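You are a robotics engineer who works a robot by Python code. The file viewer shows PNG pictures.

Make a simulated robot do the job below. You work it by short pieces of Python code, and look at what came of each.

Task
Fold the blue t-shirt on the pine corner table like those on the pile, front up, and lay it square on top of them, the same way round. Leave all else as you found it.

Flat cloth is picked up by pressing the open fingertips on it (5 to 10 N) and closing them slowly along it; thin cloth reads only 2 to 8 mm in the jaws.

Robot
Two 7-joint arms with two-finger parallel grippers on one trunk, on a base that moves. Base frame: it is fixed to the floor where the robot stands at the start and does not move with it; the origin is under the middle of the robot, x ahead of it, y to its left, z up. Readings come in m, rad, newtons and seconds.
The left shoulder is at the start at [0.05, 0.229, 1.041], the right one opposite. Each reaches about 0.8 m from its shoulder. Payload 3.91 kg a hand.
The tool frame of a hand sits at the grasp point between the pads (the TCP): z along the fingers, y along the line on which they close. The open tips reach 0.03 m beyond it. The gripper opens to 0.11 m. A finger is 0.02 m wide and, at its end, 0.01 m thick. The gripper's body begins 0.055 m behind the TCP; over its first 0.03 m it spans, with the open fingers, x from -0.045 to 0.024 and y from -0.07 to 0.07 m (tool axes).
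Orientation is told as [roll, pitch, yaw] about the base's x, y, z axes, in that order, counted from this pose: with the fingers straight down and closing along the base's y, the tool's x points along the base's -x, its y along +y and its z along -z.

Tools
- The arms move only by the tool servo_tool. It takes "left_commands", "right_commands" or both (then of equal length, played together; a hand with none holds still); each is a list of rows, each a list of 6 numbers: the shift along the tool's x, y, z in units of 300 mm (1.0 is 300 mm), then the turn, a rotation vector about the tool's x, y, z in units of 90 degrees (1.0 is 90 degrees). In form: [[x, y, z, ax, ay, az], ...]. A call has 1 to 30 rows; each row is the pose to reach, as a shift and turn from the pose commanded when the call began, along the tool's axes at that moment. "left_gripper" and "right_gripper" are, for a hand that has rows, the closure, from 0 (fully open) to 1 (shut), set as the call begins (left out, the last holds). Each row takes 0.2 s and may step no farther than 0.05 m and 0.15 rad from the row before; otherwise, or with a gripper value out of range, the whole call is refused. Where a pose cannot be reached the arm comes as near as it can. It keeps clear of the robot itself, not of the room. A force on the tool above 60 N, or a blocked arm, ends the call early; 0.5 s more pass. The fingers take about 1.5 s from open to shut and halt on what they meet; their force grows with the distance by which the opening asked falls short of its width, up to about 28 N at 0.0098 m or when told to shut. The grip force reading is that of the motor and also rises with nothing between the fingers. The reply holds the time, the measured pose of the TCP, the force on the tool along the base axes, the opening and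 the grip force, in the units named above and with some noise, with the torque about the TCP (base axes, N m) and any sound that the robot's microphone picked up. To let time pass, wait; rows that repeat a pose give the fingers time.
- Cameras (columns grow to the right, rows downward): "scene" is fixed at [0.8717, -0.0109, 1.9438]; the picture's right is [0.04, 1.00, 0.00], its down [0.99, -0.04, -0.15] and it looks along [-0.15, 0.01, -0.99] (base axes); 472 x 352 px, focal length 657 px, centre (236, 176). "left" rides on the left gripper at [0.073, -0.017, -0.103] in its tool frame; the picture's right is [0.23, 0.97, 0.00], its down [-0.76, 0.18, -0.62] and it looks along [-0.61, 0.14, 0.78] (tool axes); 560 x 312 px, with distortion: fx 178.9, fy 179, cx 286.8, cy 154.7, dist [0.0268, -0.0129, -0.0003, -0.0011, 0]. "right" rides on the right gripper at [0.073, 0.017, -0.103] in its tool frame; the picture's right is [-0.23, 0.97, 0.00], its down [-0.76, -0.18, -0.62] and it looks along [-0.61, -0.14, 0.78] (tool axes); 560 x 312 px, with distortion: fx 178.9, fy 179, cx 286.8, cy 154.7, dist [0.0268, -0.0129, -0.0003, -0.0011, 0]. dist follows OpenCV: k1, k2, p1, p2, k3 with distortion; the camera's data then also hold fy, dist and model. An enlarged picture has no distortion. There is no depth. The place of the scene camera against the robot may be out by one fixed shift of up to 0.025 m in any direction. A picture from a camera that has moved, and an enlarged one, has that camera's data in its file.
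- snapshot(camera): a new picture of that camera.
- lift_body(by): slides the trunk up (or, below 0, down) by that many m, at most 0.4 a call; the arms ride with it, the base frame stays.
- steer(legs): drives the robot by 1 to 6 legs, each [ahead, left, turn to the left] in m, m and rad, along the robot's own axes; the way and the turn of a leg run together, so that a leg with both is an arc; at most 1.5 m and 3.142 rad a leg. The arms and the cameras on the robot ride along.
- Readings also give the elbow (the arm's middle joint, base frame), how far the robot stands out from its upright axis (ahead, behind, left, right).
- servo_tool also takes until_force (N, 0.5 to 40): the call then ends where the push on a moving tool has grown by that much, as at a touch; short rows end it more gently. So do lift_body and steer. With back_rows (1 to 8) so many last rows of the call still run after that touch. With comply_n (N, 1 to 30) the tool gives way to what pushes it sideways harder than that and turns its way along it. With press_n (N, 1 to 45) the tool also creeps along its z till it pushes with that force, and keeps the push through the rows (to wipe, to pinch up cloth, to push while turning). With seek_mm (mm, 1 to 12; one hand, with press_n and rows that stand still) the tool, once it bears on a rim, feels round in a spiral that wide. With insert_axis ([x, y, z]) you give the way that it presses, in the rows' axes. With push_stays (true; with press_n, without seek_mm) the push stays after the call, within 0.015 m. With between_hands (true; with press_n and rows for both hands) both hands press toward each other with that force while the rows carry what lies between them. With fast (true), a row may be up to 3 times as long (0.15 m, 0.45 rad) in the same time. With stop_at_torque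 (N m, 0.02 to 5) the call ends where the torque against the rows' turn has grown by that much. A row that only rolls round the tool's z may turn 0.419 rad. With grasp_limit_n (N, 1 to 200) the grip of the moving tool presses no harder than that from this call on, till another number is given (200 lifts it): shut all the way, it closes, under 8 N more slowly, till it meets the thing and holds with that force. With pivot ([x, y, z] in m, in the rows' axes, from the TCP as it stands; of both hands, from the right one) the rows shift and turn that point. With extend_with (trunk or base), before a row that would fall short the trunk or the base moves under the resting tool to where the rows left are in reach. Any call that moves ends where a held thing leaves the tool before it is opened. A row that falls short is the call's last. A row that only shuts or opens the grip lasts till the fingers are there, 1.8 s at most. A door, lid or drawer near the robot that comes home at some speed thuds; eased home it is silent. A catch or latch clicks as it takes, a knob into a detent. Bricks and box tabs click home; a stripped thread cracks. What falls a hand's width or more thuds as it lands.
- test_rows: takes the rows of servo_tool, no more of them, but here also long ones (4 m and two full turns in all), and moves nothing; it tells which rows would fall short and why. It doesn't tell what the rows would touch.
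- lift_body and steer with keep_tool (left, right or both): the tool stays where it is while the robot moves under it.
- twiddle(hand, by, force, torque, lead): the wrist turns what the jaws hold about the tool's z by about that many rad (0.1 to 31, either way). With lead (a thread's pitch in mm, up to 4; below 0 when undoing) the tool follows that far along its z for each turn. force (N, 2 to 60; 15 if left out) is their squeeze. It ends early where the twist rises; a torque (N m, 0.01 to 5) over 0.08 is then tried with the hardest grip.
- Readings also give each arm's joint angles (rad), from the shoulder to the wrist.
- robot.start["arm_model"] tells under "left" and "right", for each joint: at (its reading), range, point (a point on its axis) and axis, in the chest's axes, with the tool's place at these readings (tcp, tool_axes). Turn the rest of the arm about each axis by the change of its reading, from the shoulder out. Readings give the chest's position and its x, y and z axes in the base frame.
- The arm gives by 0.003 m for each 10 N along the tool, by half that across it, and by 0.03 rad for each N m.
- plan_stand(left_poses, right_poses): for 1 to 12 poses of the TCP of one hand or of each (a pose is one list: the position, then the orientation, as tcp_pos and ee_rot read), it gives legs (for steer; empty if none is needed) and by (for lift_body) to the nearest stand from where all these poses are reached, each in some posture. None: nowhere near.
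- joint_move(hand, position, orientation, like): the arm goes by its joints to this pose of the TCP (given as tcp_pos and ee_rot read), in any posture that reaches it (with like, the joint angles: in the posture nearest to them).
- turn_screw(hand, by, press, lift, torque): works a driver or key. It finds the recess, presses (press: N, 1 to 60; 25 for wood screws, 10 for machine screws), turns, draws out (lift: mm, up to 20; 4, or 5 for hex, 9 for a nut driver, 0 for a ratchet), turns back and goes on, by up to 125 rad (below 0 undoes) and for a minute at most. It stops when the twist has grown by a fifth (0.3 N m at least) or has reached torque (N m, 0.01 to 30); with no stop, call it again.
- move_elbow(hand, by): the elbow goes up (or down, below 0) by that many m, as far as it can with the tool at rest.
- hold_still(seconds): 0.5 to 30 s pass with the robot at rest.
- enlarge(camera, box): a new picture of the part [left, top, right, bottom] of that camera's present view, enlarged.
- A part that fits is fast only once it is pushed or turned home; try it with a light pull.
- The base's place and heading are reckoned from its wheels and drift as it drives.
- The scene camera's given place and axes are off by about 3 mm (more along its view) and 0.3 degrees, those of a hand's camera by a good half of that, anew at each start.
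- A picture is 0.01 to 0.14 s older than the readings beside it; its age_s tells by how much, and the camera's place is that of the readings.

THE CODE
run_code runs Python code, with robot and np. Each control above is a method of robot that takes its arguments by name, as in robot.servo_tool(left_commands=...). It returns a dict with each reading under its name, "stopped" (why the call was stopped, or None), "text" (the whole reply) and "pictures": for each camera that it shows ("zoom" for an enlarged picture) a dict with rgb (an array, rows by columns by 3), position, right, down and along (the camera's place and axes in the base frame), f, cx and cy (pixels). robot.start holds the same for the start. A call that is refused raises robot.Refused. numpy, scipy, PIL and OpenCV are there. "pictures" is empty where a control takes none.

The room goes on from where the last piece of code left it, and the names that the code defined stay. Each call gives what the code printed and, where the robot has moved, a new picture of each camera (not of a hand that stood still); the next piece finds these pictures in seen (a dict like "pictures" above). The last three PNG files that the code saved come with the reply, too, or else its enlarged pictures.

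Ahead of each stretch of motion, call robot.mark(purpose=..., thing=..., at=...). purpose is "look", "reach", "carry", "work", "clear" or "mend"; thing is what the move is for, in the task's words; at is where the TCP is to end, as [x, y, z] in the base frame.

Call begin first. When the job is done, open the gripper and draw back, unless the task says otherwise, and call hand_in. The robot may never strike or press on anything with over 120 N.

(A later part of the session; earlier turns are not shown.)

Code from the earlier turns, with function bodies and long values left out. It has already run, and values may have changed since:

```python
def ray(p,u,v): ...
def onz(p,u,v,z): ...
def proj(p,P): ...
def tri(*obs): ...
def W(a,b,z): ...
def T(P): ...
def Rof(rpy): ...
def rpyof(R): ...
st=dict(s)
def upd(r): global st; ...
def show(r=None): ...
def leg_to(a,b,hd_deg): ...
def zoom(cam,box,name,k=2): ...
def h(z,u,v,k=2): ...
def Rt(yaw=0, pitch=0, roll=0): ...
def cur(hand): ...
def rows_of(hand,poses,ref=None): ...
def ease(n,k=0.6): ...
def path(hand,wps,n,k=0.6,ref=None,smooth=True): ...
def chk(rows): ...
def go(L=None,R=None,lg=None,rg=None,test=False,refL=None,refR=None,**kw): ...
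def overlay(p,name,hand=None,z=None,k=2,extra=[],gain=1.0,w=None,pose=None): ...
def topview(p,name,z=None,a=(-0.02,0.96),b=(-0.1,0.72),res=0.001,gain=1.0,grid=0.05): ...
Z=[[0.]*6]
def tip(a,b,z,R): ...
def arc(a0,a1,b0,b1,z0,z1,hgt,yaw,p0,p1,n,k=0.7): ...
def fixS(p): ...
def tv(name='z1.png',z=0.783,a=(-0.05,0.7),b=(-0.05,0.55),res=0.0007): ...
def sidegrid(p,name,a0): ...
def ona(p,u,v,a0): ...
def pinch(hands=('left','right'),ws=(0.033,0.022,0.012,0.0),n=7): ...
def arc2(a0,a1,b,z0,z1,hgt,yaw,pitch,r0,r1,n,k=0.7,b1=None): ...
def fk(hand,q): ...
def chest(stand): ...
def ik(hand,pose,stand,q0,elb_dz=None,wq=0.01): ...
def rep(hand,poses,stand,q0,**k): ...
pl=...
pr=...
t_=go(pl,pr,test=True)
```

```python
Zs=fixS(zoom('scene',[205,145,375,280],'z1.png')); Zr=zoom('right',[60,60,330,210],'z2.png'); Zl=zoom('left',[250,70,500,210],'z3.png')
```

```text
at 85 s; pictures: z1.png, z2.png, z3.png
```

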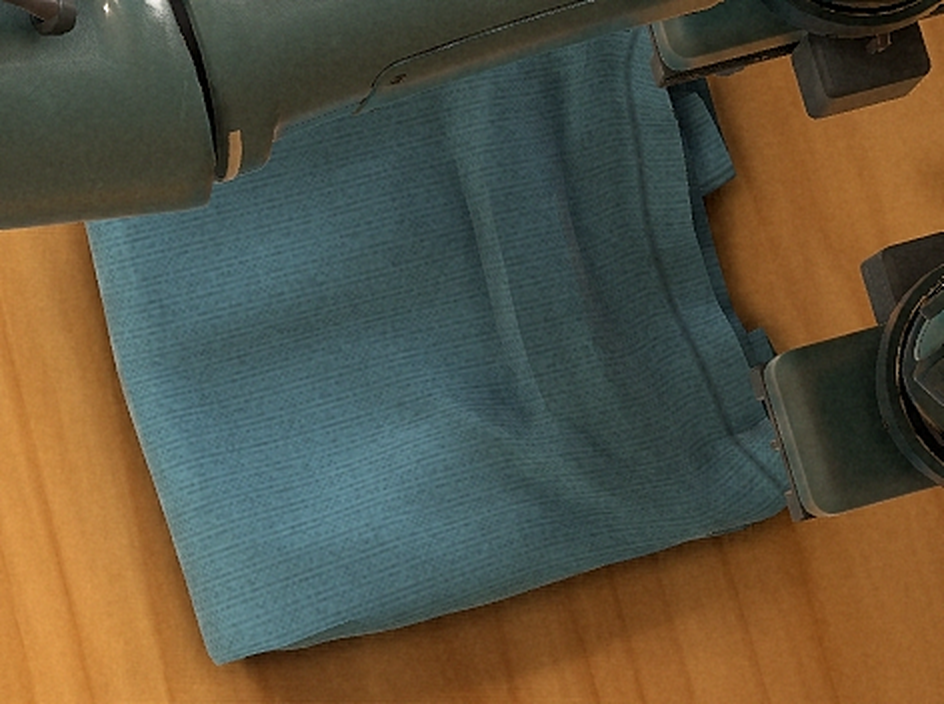

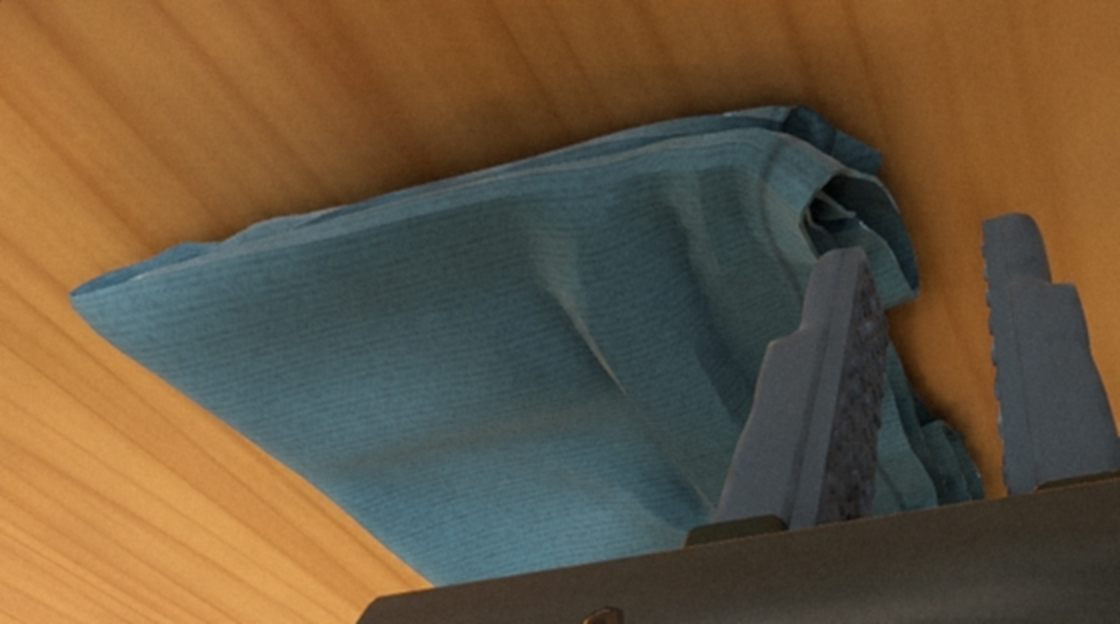

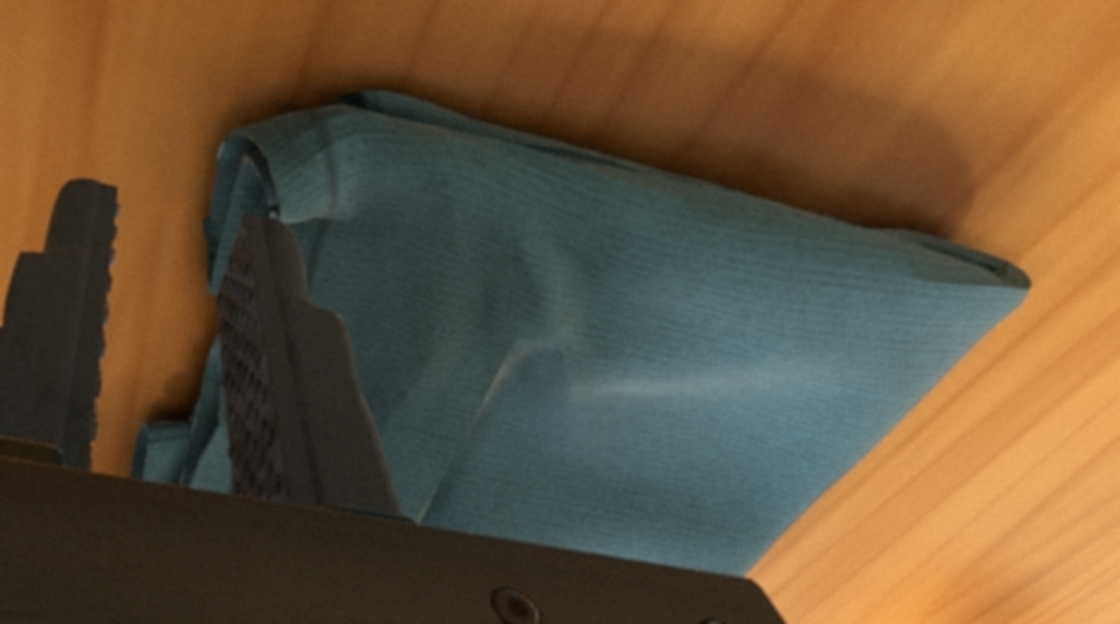

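```python
for n,o in dict(foldfar=[h(Zs,218,664),h(Zl,1028,285)],ridge=[h(Zs,520,375),h(Zl,490,395),h(Zr,690,480)],hemfarstitch=[h(Zs,733,437),h(Zl,333,217)],flapnear=[h(Zs,735,177),h(Zr,917,291)],flapfar=[h(Zs,760,330),h(Zr,938,420)],ridge2=[h(Zs,490,250),h(Zr,600,360)]).items():
    X,e=tri(*o); print(n,T(X),e)
for z in(0.78,0.795,0.81):
    print(z,'R foldnear',T(onz(*h(Zr,72,297),z))[:2],'near edge',T(onz(*h(Zr,440,180),z))[:2],T(onz(*h(Zr,790,106),z))[:2],'L far',T(onz(*h(Zl,365,92),z))[:2],T(onz(*h(Zl,700,182),z))[:2],T(onz(*h(Zl,900,228),z))[:2])
for p,n in((Zr,'z2.png'),(Zl,'z3.png')): topview(p,n,z=0.79,a=(0.25,0.6),b=(0.1,0.42),res=0.0005,gain=1.2)
```

```text
foldfar [0.3035 0.3445 0.7976] [0.003, 0.003]
ridge [0.425  0.2802 0.8016] [0.002, 0.0011, 0.0013]
hemfarstitch [0.4877 0.3211 0.8028] [0.0003, 0.0003]
flapnear [0.5162 0.235  0.7844] [0.0012, 0.0012]
flapfar [0.5097 0.2878 0.7842] [0.0007, 0.0007]
ridge2 [0.4234 0.2332 0.797 ] [0.0071, 0.0071]
0.78 R foldnear [0.2635 0.1785] near edge [0.3964 0.1716] [0.4966 0.1749] L far [0.484  0.3441] [0.3907 0.3421] [0.3296 0.3428]
0.795 R foldnear [0.2854 0.1736] near edge [0.408  0.1672] [0.5006 0.1703] L far [0.4888 0.3483] [0.4028 0.3465] [0.3465 0.3472]
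0.81 R foldnear [0.3073 0.1688] near edge [0.4197 0.1629] [0.5045 0.1657] L far [0.4937 0.3526] [0.4149 0.351 ] [0.3634 0.3515]
at 85 s; pictures: z2.png, z3.png
```

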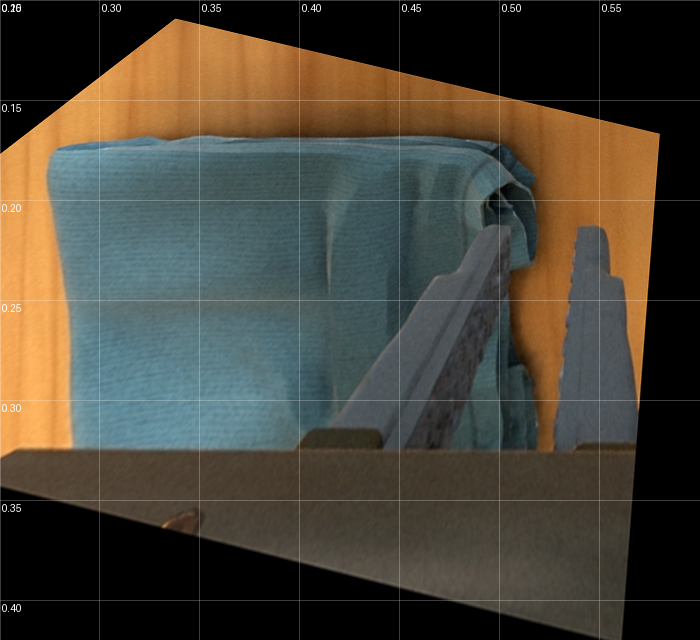

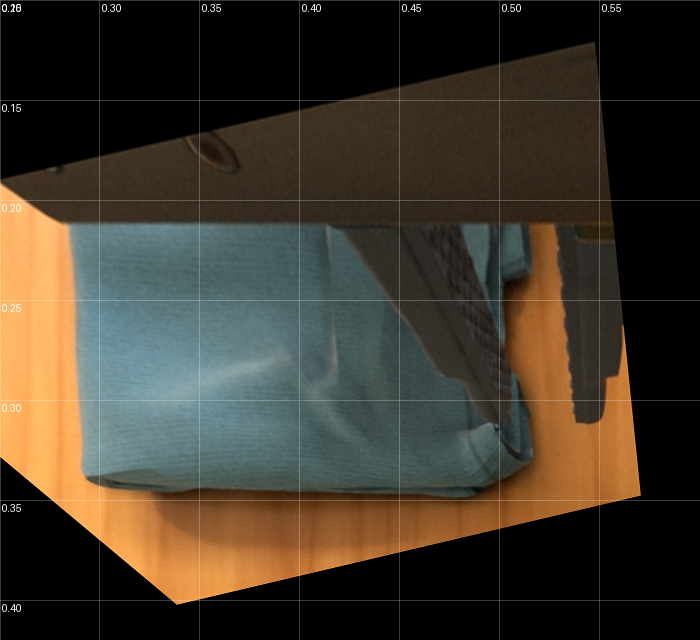

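```python
RL=lambda p:Rt(-90,p,-5); RR=lambda p:Rt(-90,p,5)
pl=path('left',[(W(0.51,0.335,0.872),Rt(-140,-4,-2)),tip(0.464,0.333,0.822,RL(-12))],14,k=0.4)
pr=path('right',[(W(0.385,0.245,0.875),Rt(-45,-4,2)),tip(0.326,0.332,0.826,RR(-12))],14,k=0.4)
t_=go(pl,pr,test=True)
robot.mark(purpose='reach',thing='far edge of the folded blue t-shirt',at=list(W(0.464,0.338,0.812)))
if 'every row' in t_['text']:
    r=go(pl,pr,lg=0.044,rg=0.044); show()
    zr=robot.enlarge(camera='right',box=[160,40,420,185])['pictures']['zoom']; overlay(zr,'z1.png','right',z=0.785)
    zl=robot.enlarge(camera='left',box=[160,40,420,185])['pictures']['zoom']; overlay(zl,'z2.png','left',z=0.785)
    tv('z3.png')
```

```text
[(0.0072, 0.138), (0.0248, 0.138)]
every row is in reach
t=88.2 stopped=None
left: T=[0.4671 0.3397 0.8517] rot=[-0.204, -0.084, -1.337] F=[-0.4, 0.2, 0.2] w=0.044 g=0.0 q=[1.574, 0.443, -1.59, 1.389, 1.791, -1.606, -0.621] elb=[0.7147 0.1869 1.042 ]
right: T=[0.3224 0.3374 0.8556] rot=[-0.213, 0.082, -1.348] F=[-0.4, -0.5, -0.1] w=0.0444 g=0.1 q=[1.77, 0.279, -1.892, 1.309, -1.087, 1.428, -0.644] elb=[0.0744 0.195  1.095 ]
base [ 0.3693 -0.1534] hd=-0.2 chest z=1.0414 out=[0.59, 0.3, 0.41, 0.37]
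at 88 s; pictures: scene, right, left, z1.png, z2.png, z3.png
```

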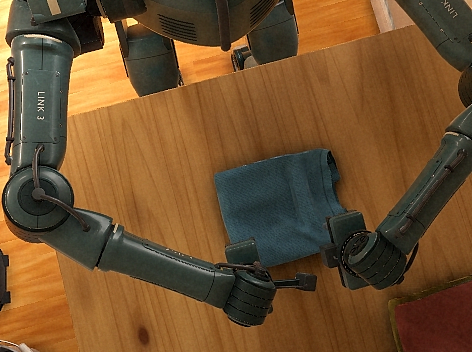

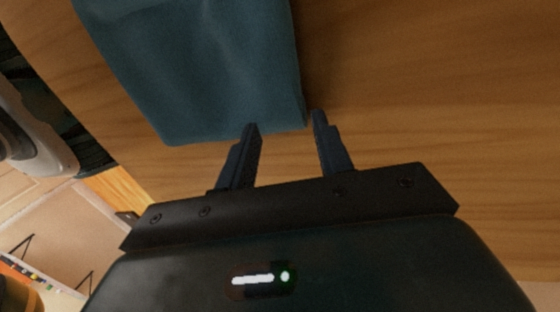

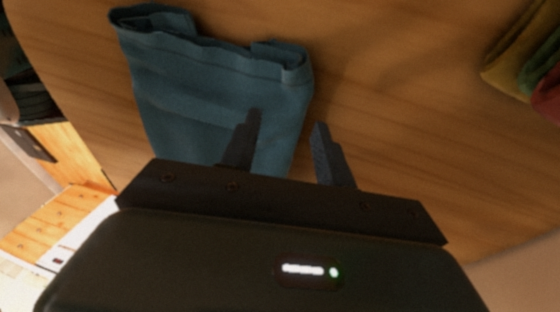

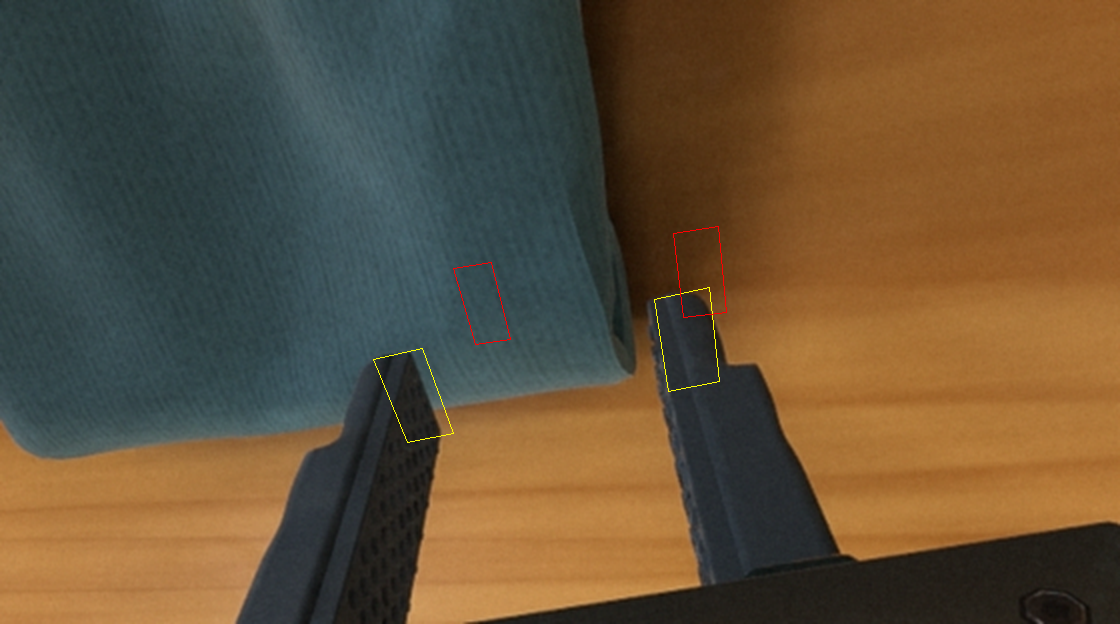

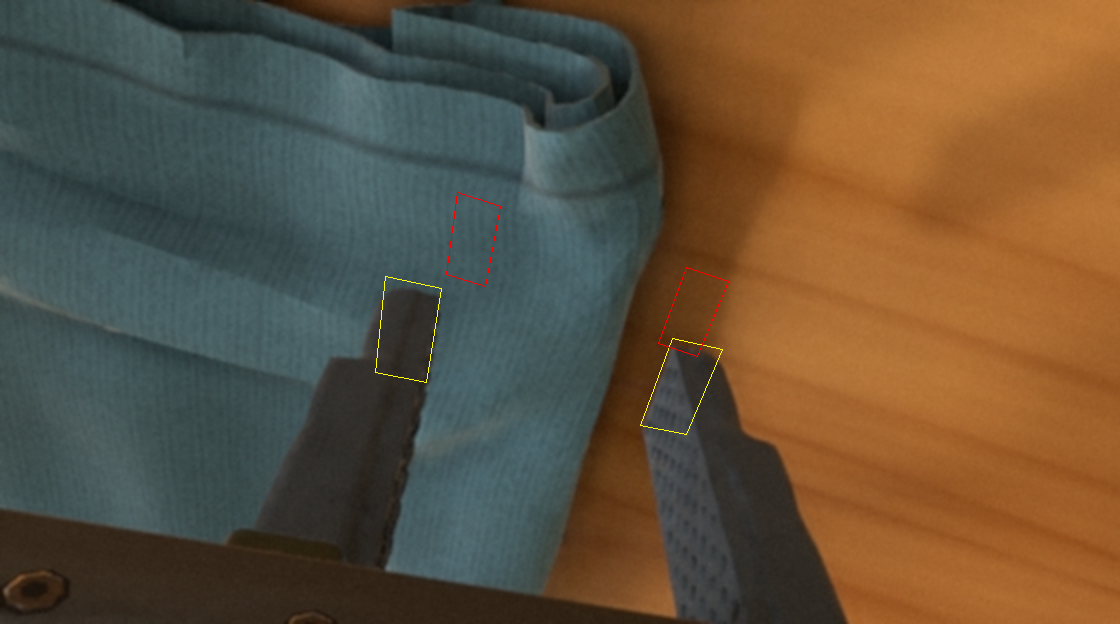

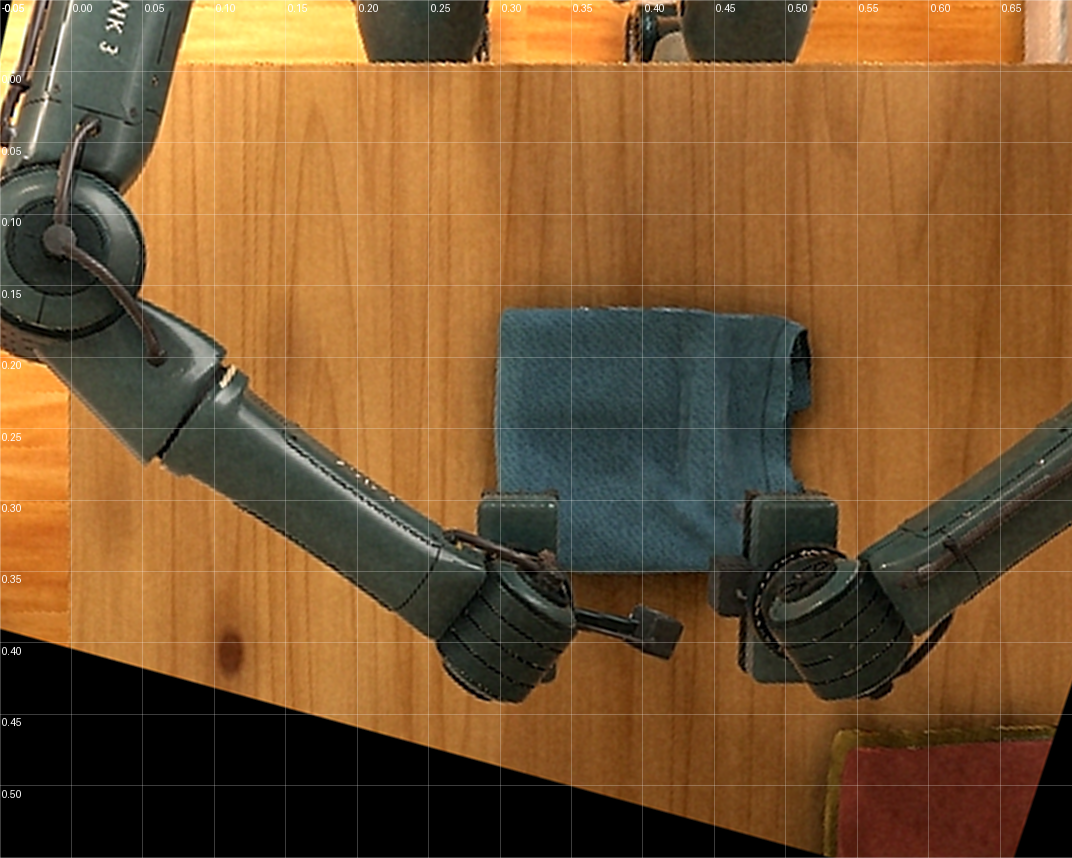

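```python
pl=path('left',[tip(0.464,0.331,0.800,RL(-11)),tip(0.464,0.331,0.780,RL(-11))],8,k=0)
pr=path('right',[tip(0.329,0.328,0.804,RR(-11)),tip(0.329,0.328,0.784,RR(-11))],8,k=0)
r=go(pl,pr,until_force=3); show()
r=upd(robot.servo_tool(left_commands=Z*4,right_commands=Z*4,press_n=7)); show(); print(st['left_moment'],st['right_moment'])
zoom('right',[180,50,400,175],'z1.png'); zoom('left',[180,50,400,175],'z2.png');
```

```text
t=90.5 stopped=stopped in row 8 (right hand): the force on the tool changed by as much as was asked; the commanded pose now lies on the row's line, as far along as the tool got
left: T=[0.4665 0.3363 0.815 ] rot=[-0.197, -0.086, -1.341] F=[-0.2, 0.0, 0.2] w=0.044 g=0.1 q=[1.508, 0.45, -1.604, 1.403, 1.737, -1.546, -0.627] elb=[0.7158 0.1862 1.022 ]
right: T=[0.3276 0.3341 0.8194] rot=[-0.193, 0.087, -1.337] F=[0.7, -0.7, 1.2] w=0.0444 g=0.1 q=[1.714, 0.272, -1.915, 1.332, -1.143, 1.349, -0.634] elb=[0.0767 0.1974 1.0781]
base [ 0.3693 -0.1533] hd=-0.2 chest z=1.0413 out=[0.58, 0.3, 0.41, 0.37]
t=91.7 stopped=None
left: T=[0.4662 0.3362 0.8136] rot=[-0.189, -0.082, -1.346] F=[-1.1, 2.8, 6.1] w=0.044 g=0.0 q=[1.504, 0.449, -1.606, 1.408, 1.724, -1.541, -0.625] elb=[0.7158 0.1862 1.022 ]
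right: T=[0.3273 0.3339 0.8186] rot=[-0.185, 0.088, -1.337] F=[0.7, -1.4, 7.6] w=0.0444 g=0.1 q=[1.712, 0.274, -1.915, 1.337, -1.152, 1.344, -0.628] elb=[0.0759 0.1971 1.078 ]
base [ 0.3693 -0.1533] hd=-0.2 chest z=1.0415 out=[0.58, 0.3, 0.41, 0.37]
[0.11, -0.12, 0.09] [0.06, -0.14, -0.02]
at 92 s; pictures: scene, right, left, z1.png, z2.png
```

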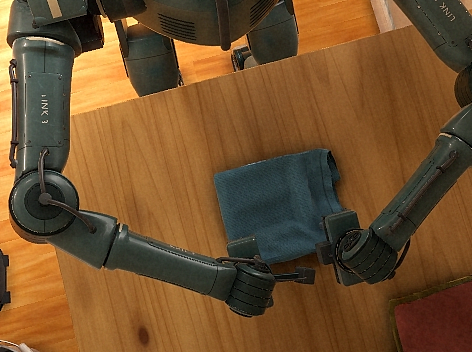

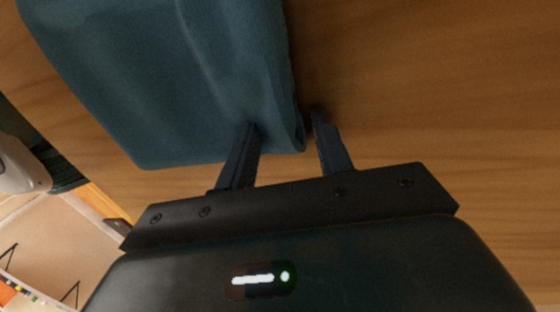

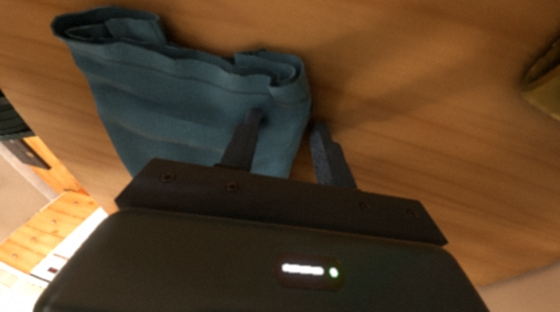

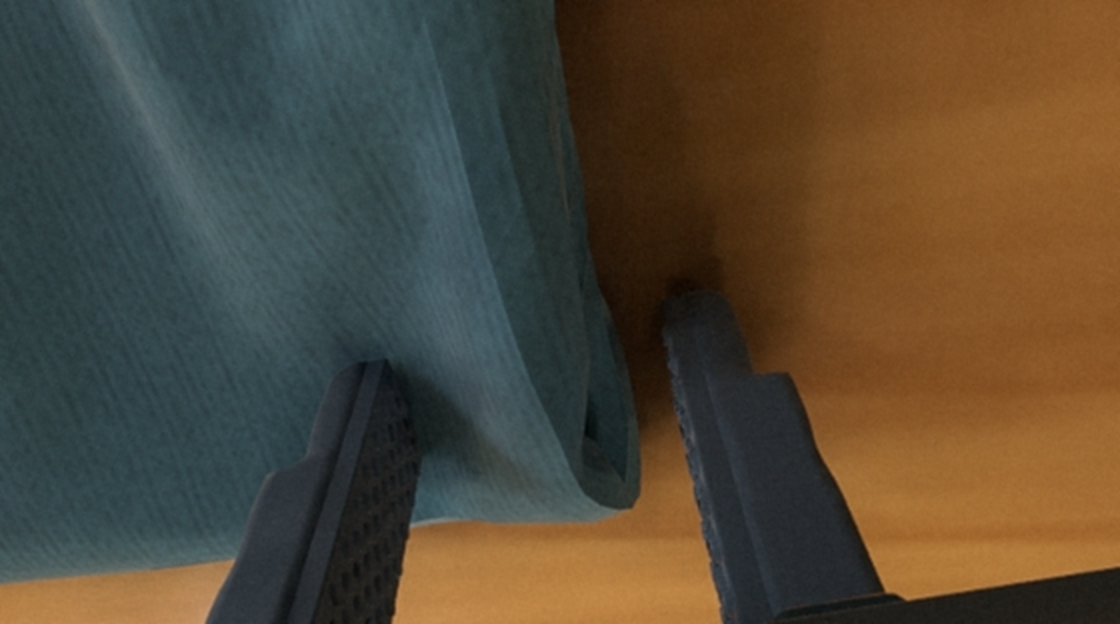

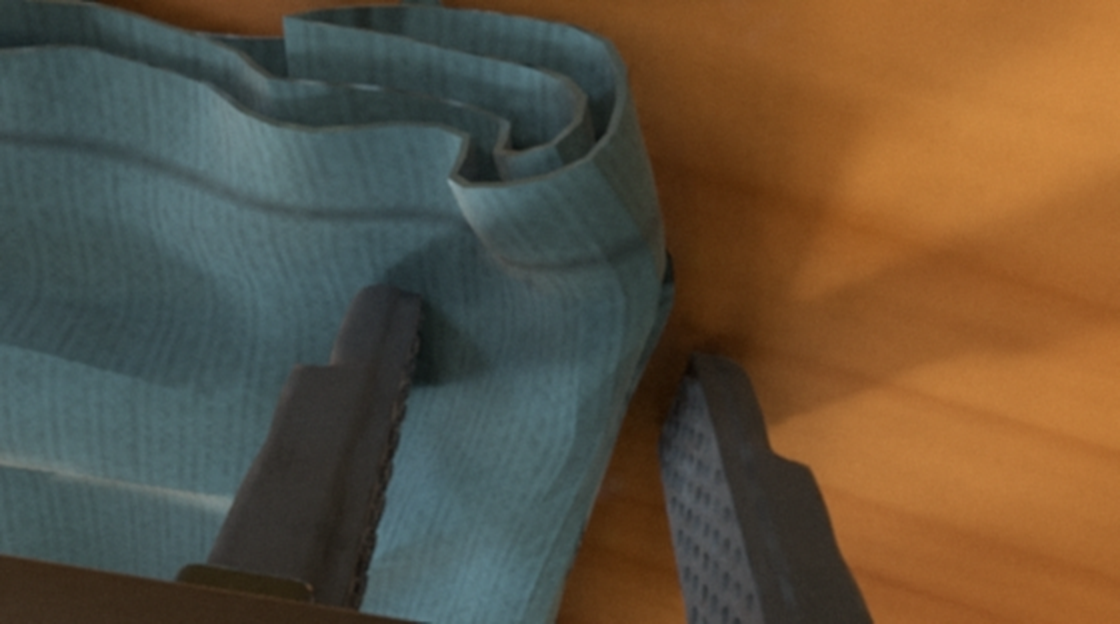

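```python
robot.mark(purpose='work',thing='pinch the far edge of the folded blue t-shirt',at=st['left_tcp_pos'])
pinch(ws=(0.034,0.026))
rw=[[0,0,0,3/90,0,0],[0,0,0,6/90,0,0]]
r=upd(robot.servo_tool(left_commands=rw,right_commands=rw,left_gripper=1-0.018/0.11,right_gripper=1-0.018/0.11,press_n=7)); show(); print(st['left_moment'],st['right_moment'])
pinch(ws=(0.0,)); show()
zoom('right',[180,50,400,175],'z1.png'); zoom('left',[180,50,400,175],'z2.png'); tv('z3.png');
```

```text
0.034 92.5 None [(0.034, 1.3, [2.5, 1.7, 4.2], 0.8128), (0.0322, 0.9, [-0.3, -1.2, 6.0], 0.8178)]
0.026 93.3 None [(0.0266, 1.6, [-0.4, 1.6, 7.8], 0.8122), (0.0266, 2.1, [-0.3, -0.8, 6.6], 0.8174)]
t=94.2 stopped=None
left: T=[0.4654 0.3365 0.8127] rot=[-0.293, -0.091, -1.342] F=[1.6, 1.0, 7.7] w=0.0185 g=2.2 q=[1.487, 0.407, -1.592, 1.299, 1.796, -1.614, -0.688] elb=[0.7036 0.1904 1.016 ]
right: T=[0.3272 0.3339 0.8176] rot=[-0.293, 0.091, -1.342] F=[2.1, -2.2, 8.2] w=0.0185 g=1.8 q=[1.674, 0.237, -1.894, 1.222, -1.077, 1.44, -0.702] elb=[0.0871 0.2011 1.0669]
base [ 0.3692 -0.1532] hd=-0.2 chest z=1.0415 out=[0.6, 0.3, 0.4, 0.36]
[0.03, -0.13, 0.02] [0.05, -0.09, -0.05]
0.0 95.0 None [(0.0085, 23.8, [-0.3, 0.6, 7.6], 0.8131), (0.0081, 18.2, [-1.7, -1.5, 8.5], 0.8185)]
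t=95.0 stopped=None
left: T=[0.4654 0.3354 0.8131] rot=[-0.297, -0.091, -1.346] F=[-0.3, 0.6, 7.6] w=0.0085 g=23.8 q=[1.485, 0.405, -1.59, 1.297, 1.798, -1.618, -0.691] elb=[0.7036 0.1904 1.016 ]
right: T=[0.3271 0.3325 0.8185] rot=[-0.3, 0.094, -1.342] F=[-1.7, -1.5, 8.5] w=0.0081 g=18.2 q=[1.672, 0.241, -1.892, 1.222, -1.072, 1.443, -0.705] elb=[0.0863 0.2009 1.0661]
base [ 0.3693 -0.1534] hd=-0.2 chest z=1.0415 out=[0.6, 0.3, 0.4, 0.36]
at 95 s; pictures: scene, right, left, z1.png, z2.png, z3.png
```

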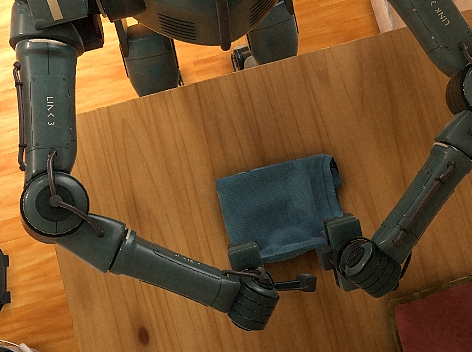

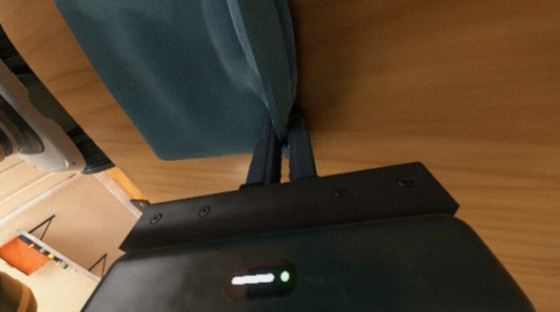

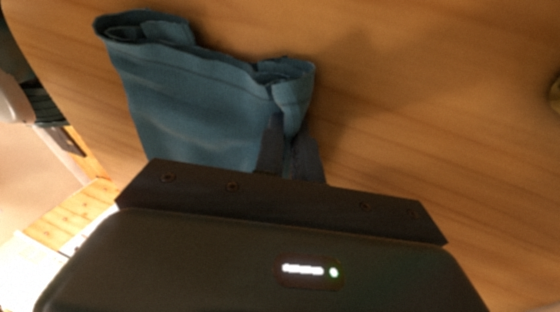

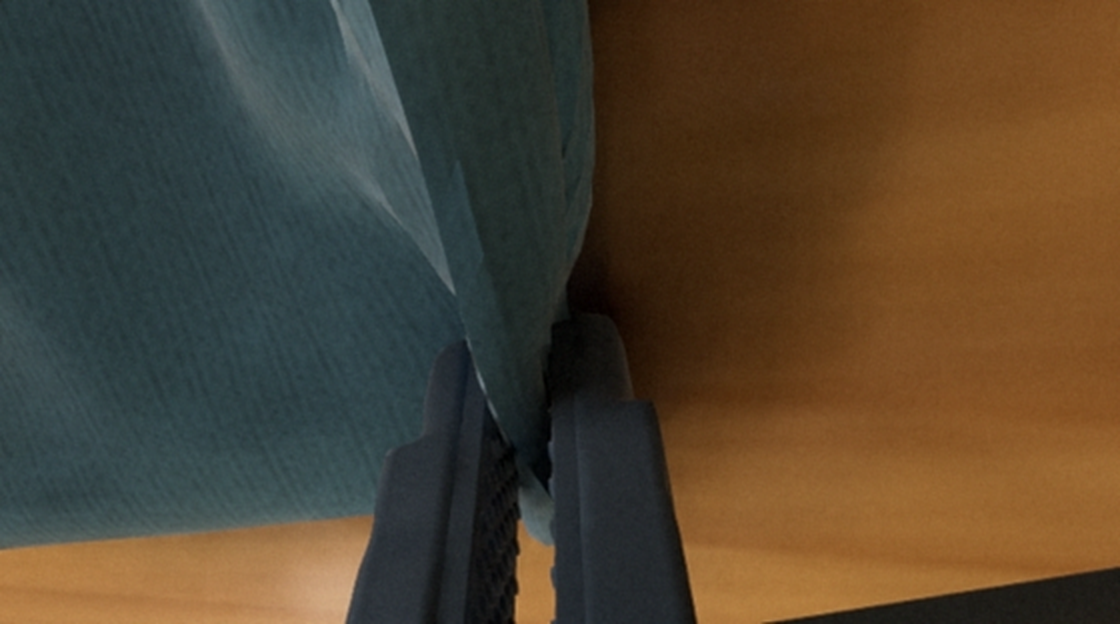

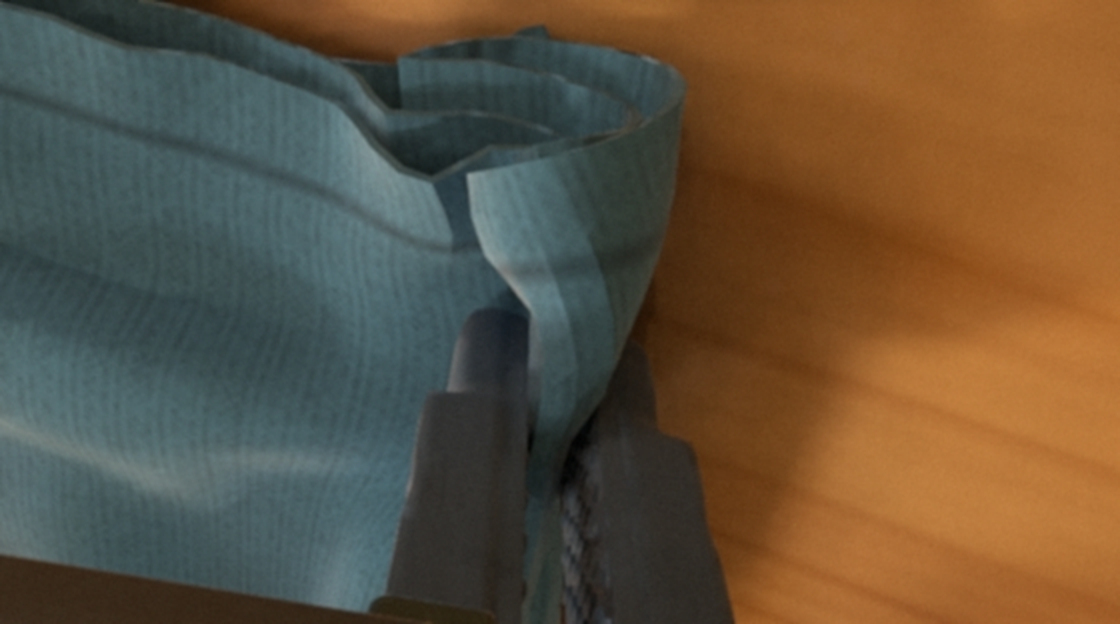

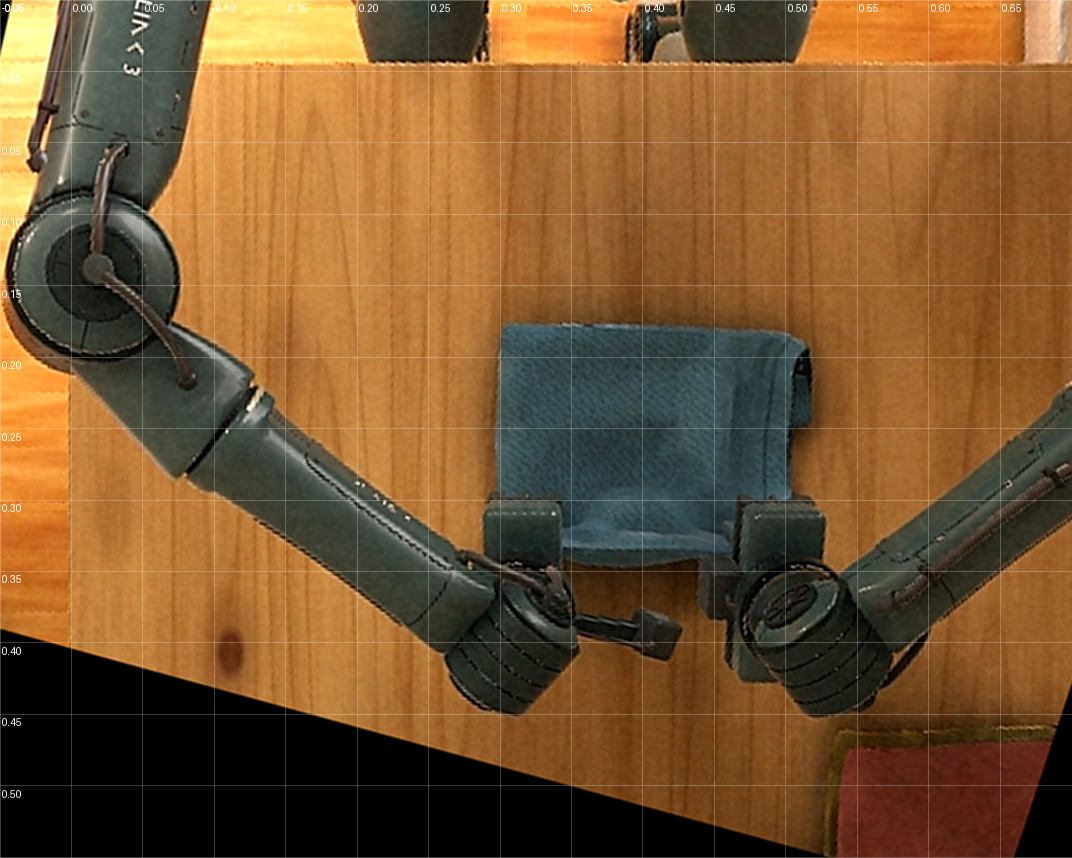

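```python
robot.mark(purpose='carry',thing='folded blue t-shirt',at=list(W(0.72,0.46,0.87)))
def tipof(hand):
    p,R=cur(hand); return T(p+0.03*R[:,2])
print(tipof('left'),tipof('right'))
pl=path('left',[tip(0.463,0.316,0.835,RL(-17))],5)
pr=path('right',[tip(0.329,0.314,0.840,RR(-17))],5)
r=go(pl,pr); show()
zoom('right',[130,0,430,175],'z1.png'); zoom('left',[130,20,430,185],'z2.png'); zoom('scene',[205,145,375,280],'z3.png');
```

```text
[0.4628 0.3266 0.7845] [0.3297 0.3236 0.79  ]
t=96.4 stopped=None
left: T=[0.4653 0.3248 0.8597] rot=[-0.302, -0.079, -1.345] F=[-0.2, -0.3, -0.3] w=0.0081 g=22.0 q=[1.552, 0.429, -1.543, 1.368, 1.84, -1.702, -0.623] elb=[0.7103 0.1888 1.036 ]
right: T=[0.327  0.3231 0.8648] rot=[-0.292, 0.082, -1.341] F=[-0.4, -0.4, -0.5] w=0.007 g=15.7 q=[1.758, 0.271, -1.854, 1.299, -1.044, 1.503, -0.642] elb=[0.0773 0.1955 1.092 ]
base [ 0.3693 -0.1533] hd=-0.2 chest z=1.0412 out=[0.59, 0.3, 0.4, 0.36]
at 96 s; pictures: scene, right, left, z1.png, z2.png, z3.png
```

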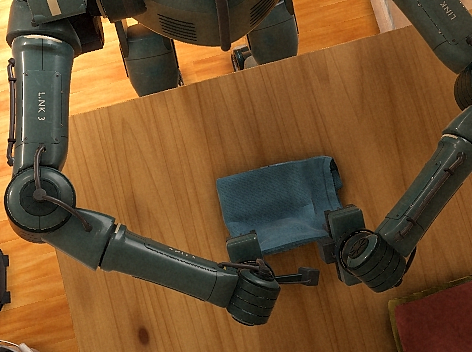

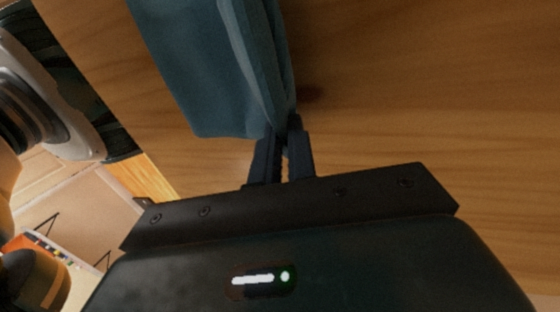

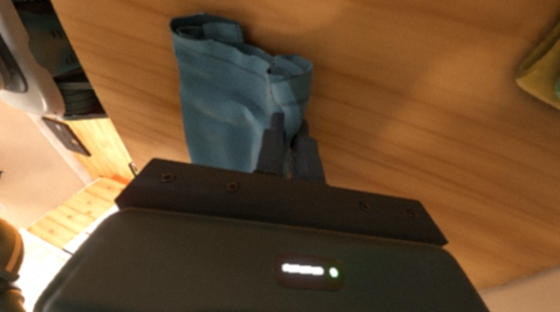

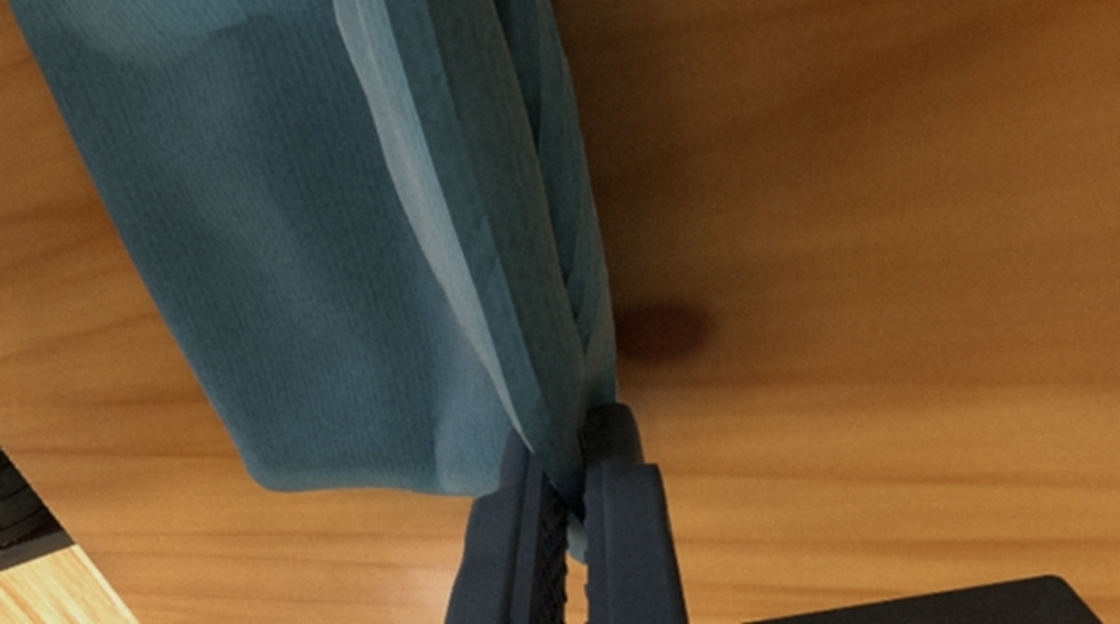

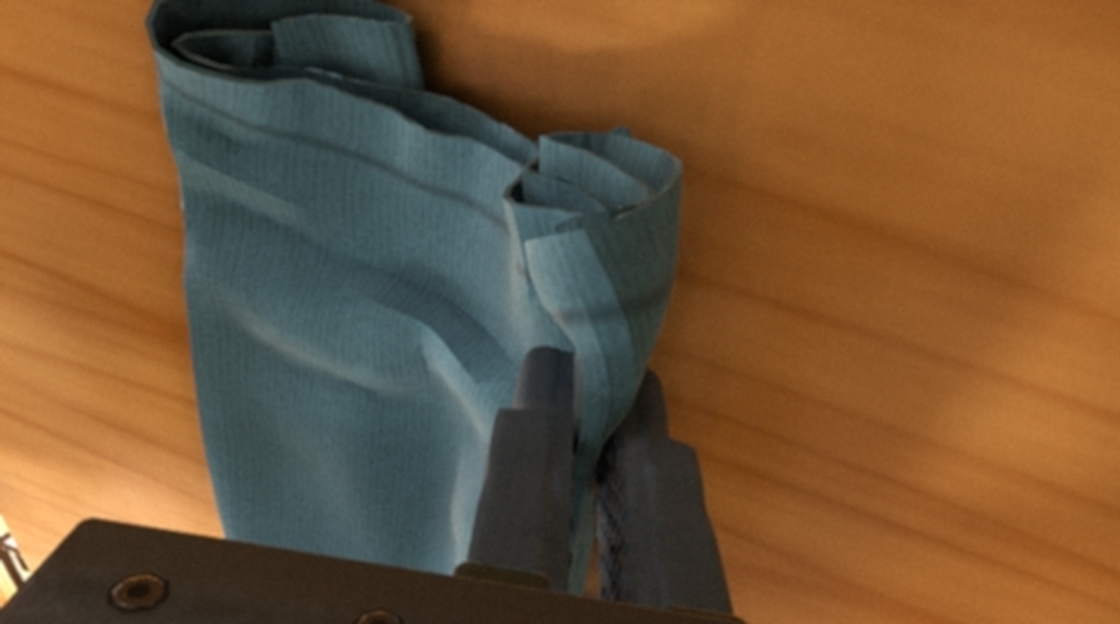

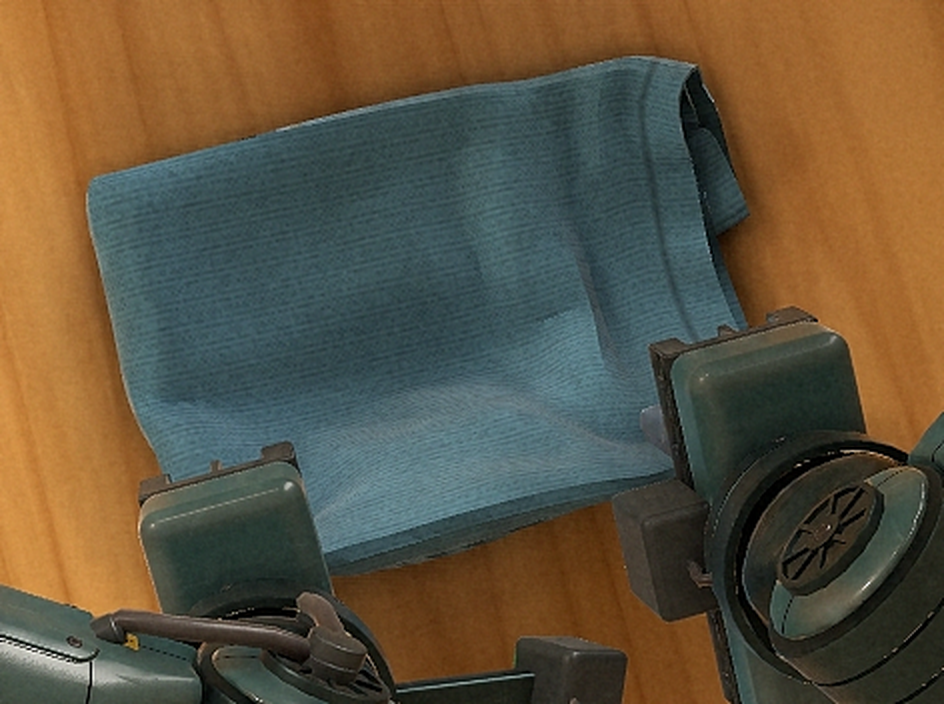

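```python
pl=path('left',[tip(0.463,0.278,0.90,RL(-12)),tip(0.463,0.255,0.965,RL(-3)),tip(0.463,0.275,1.025,RL(12))],12)
pr=path('right',[tip(0.329,0.276,0.905,RR(-12)),tip(0.329,0.253,0.970,RR(-3)),tip(0.329,0.273,1.030,RR(12))],12)
t_=go(pl,pr,test=True)
if 'every row' in t_['text']: r=go(pl,pr); show()
Zr=zoom('right',[130,0,430,175],'z1.png'); Zl=zoom('left',[130,0,430,185],'z2.png'); Zs=fixS(zoom('scene',[170,110,390,280],'z3.png'));
```

```text
[(0.0288, 0.071), (0.0288, 0.071)]
every row is in reach
t=99.3 stopped=None
left: T=[0.4661 0.268  1.0537] rot=[0.213, -0.089, -1.34] F=[0.1, -0.3, -0.8] w=0.0078 g=21.6 q=[1.932, 0.588, -1.353, 1.838, 1.798, -1.742, -0.251] elb=[0.7554 0.1491 1.141 ]
right: T=[0.3261 0.2673 1.0587] rot=[0.206, 0.084, -1.342] F=[-0.2, 0.1, -0.3] w=0.007 g=15.0 q=[2.231, 0.436, -1.705, 1.742, -1.133, 1.485, -0.283] elb=[0.0287 0.1257 1.217 ]
base [ 0.3693 -0.1533] hd=-0.2 chest z=1.0413 out=[0.47, 0.3, 0.45, 0.4]
at 101 s; pictures: scene, right, left, z1.png, z2.png, z3.png
```

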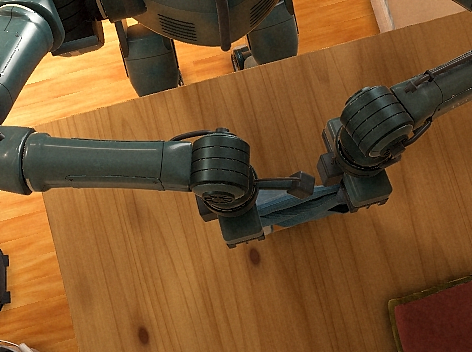

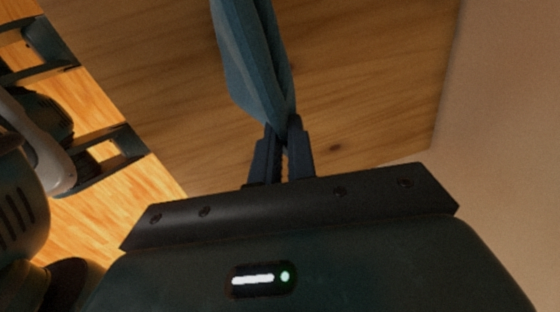

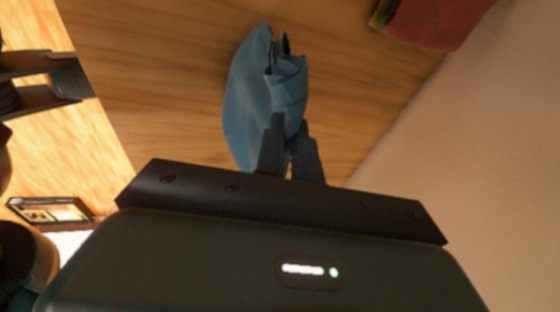

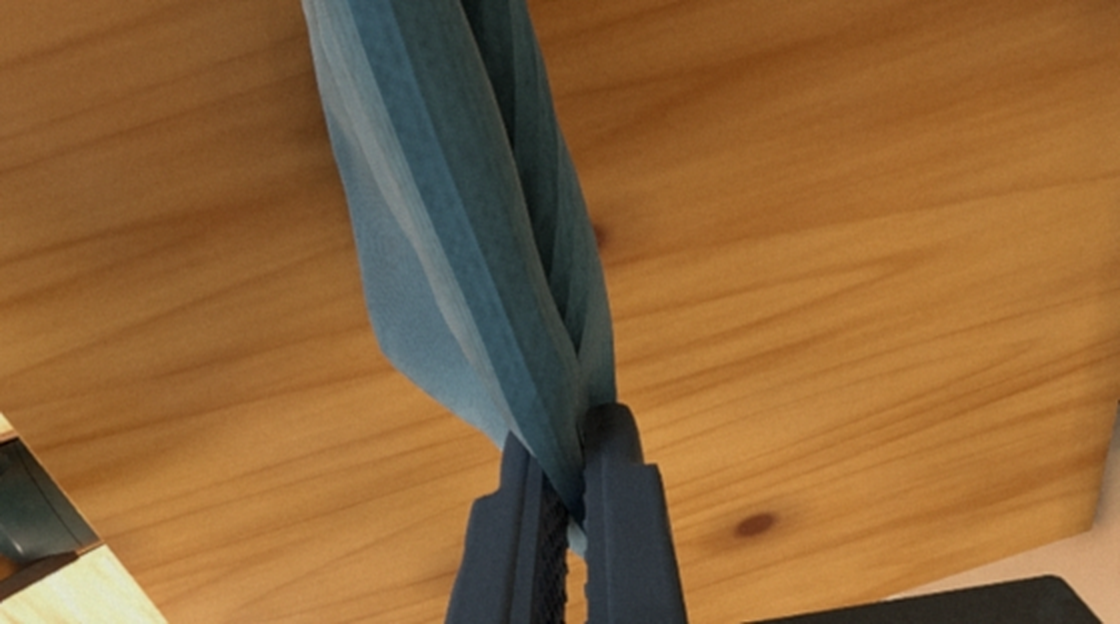

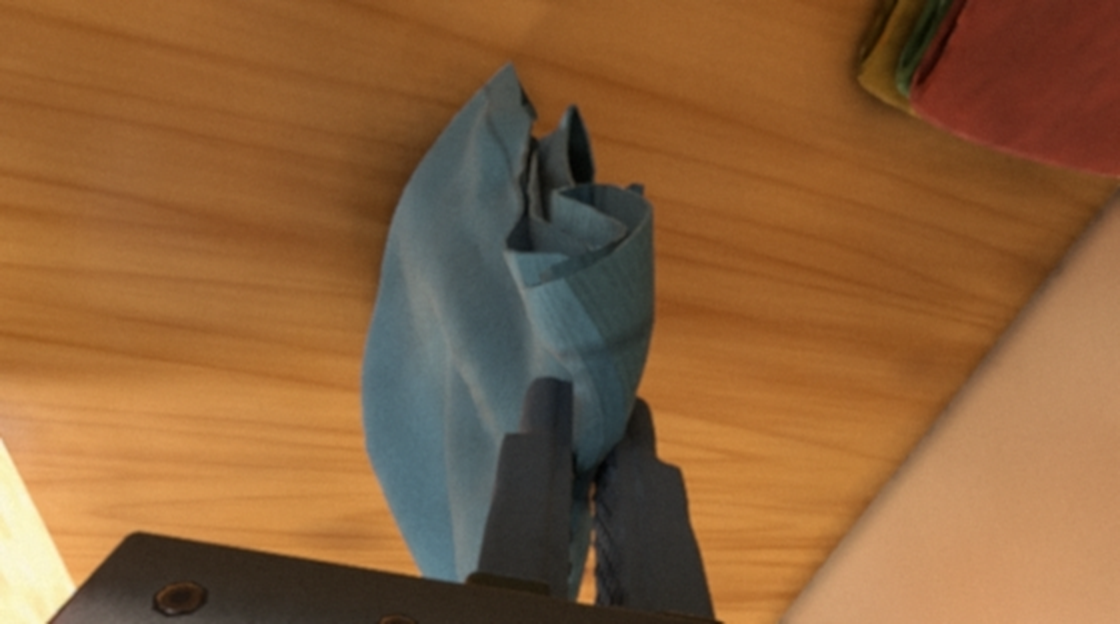

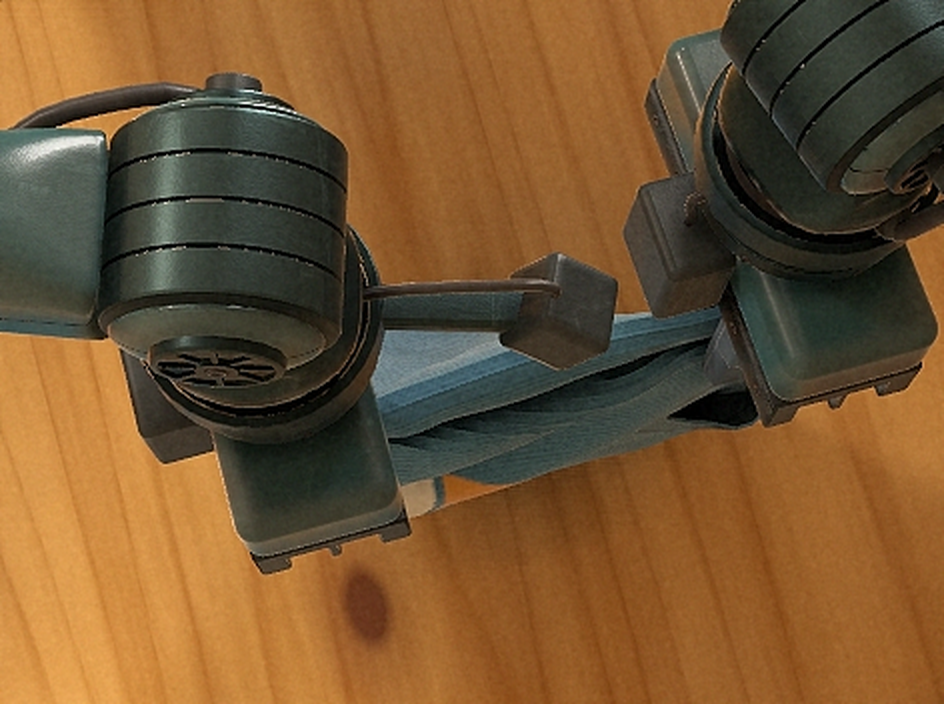

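```python
P3={c:robot.snapshot(camera=c)['pictures'][c] for c in('left','right','scene')}
Zp=zoom('left',[340,0,560,120],'z1.png'); Zq=fixS(zoom('scene',[372,270,472,352],'z2.png'))
print('wall L',T(onz(*h(Zl,790,620),0.775)),T(onz(*h(Zl,1118,200),0.775)),'R corner',T(onz(*h(Zr,1092,530),0.775)))
```

```text
wall L [0.0304 0.7008 0.775 ] [0.5123 0.6934 0.775 ] R corner [0.0041 0.6937 0.775 ]
at 104 s; pictures: z1.png, z2.png
```

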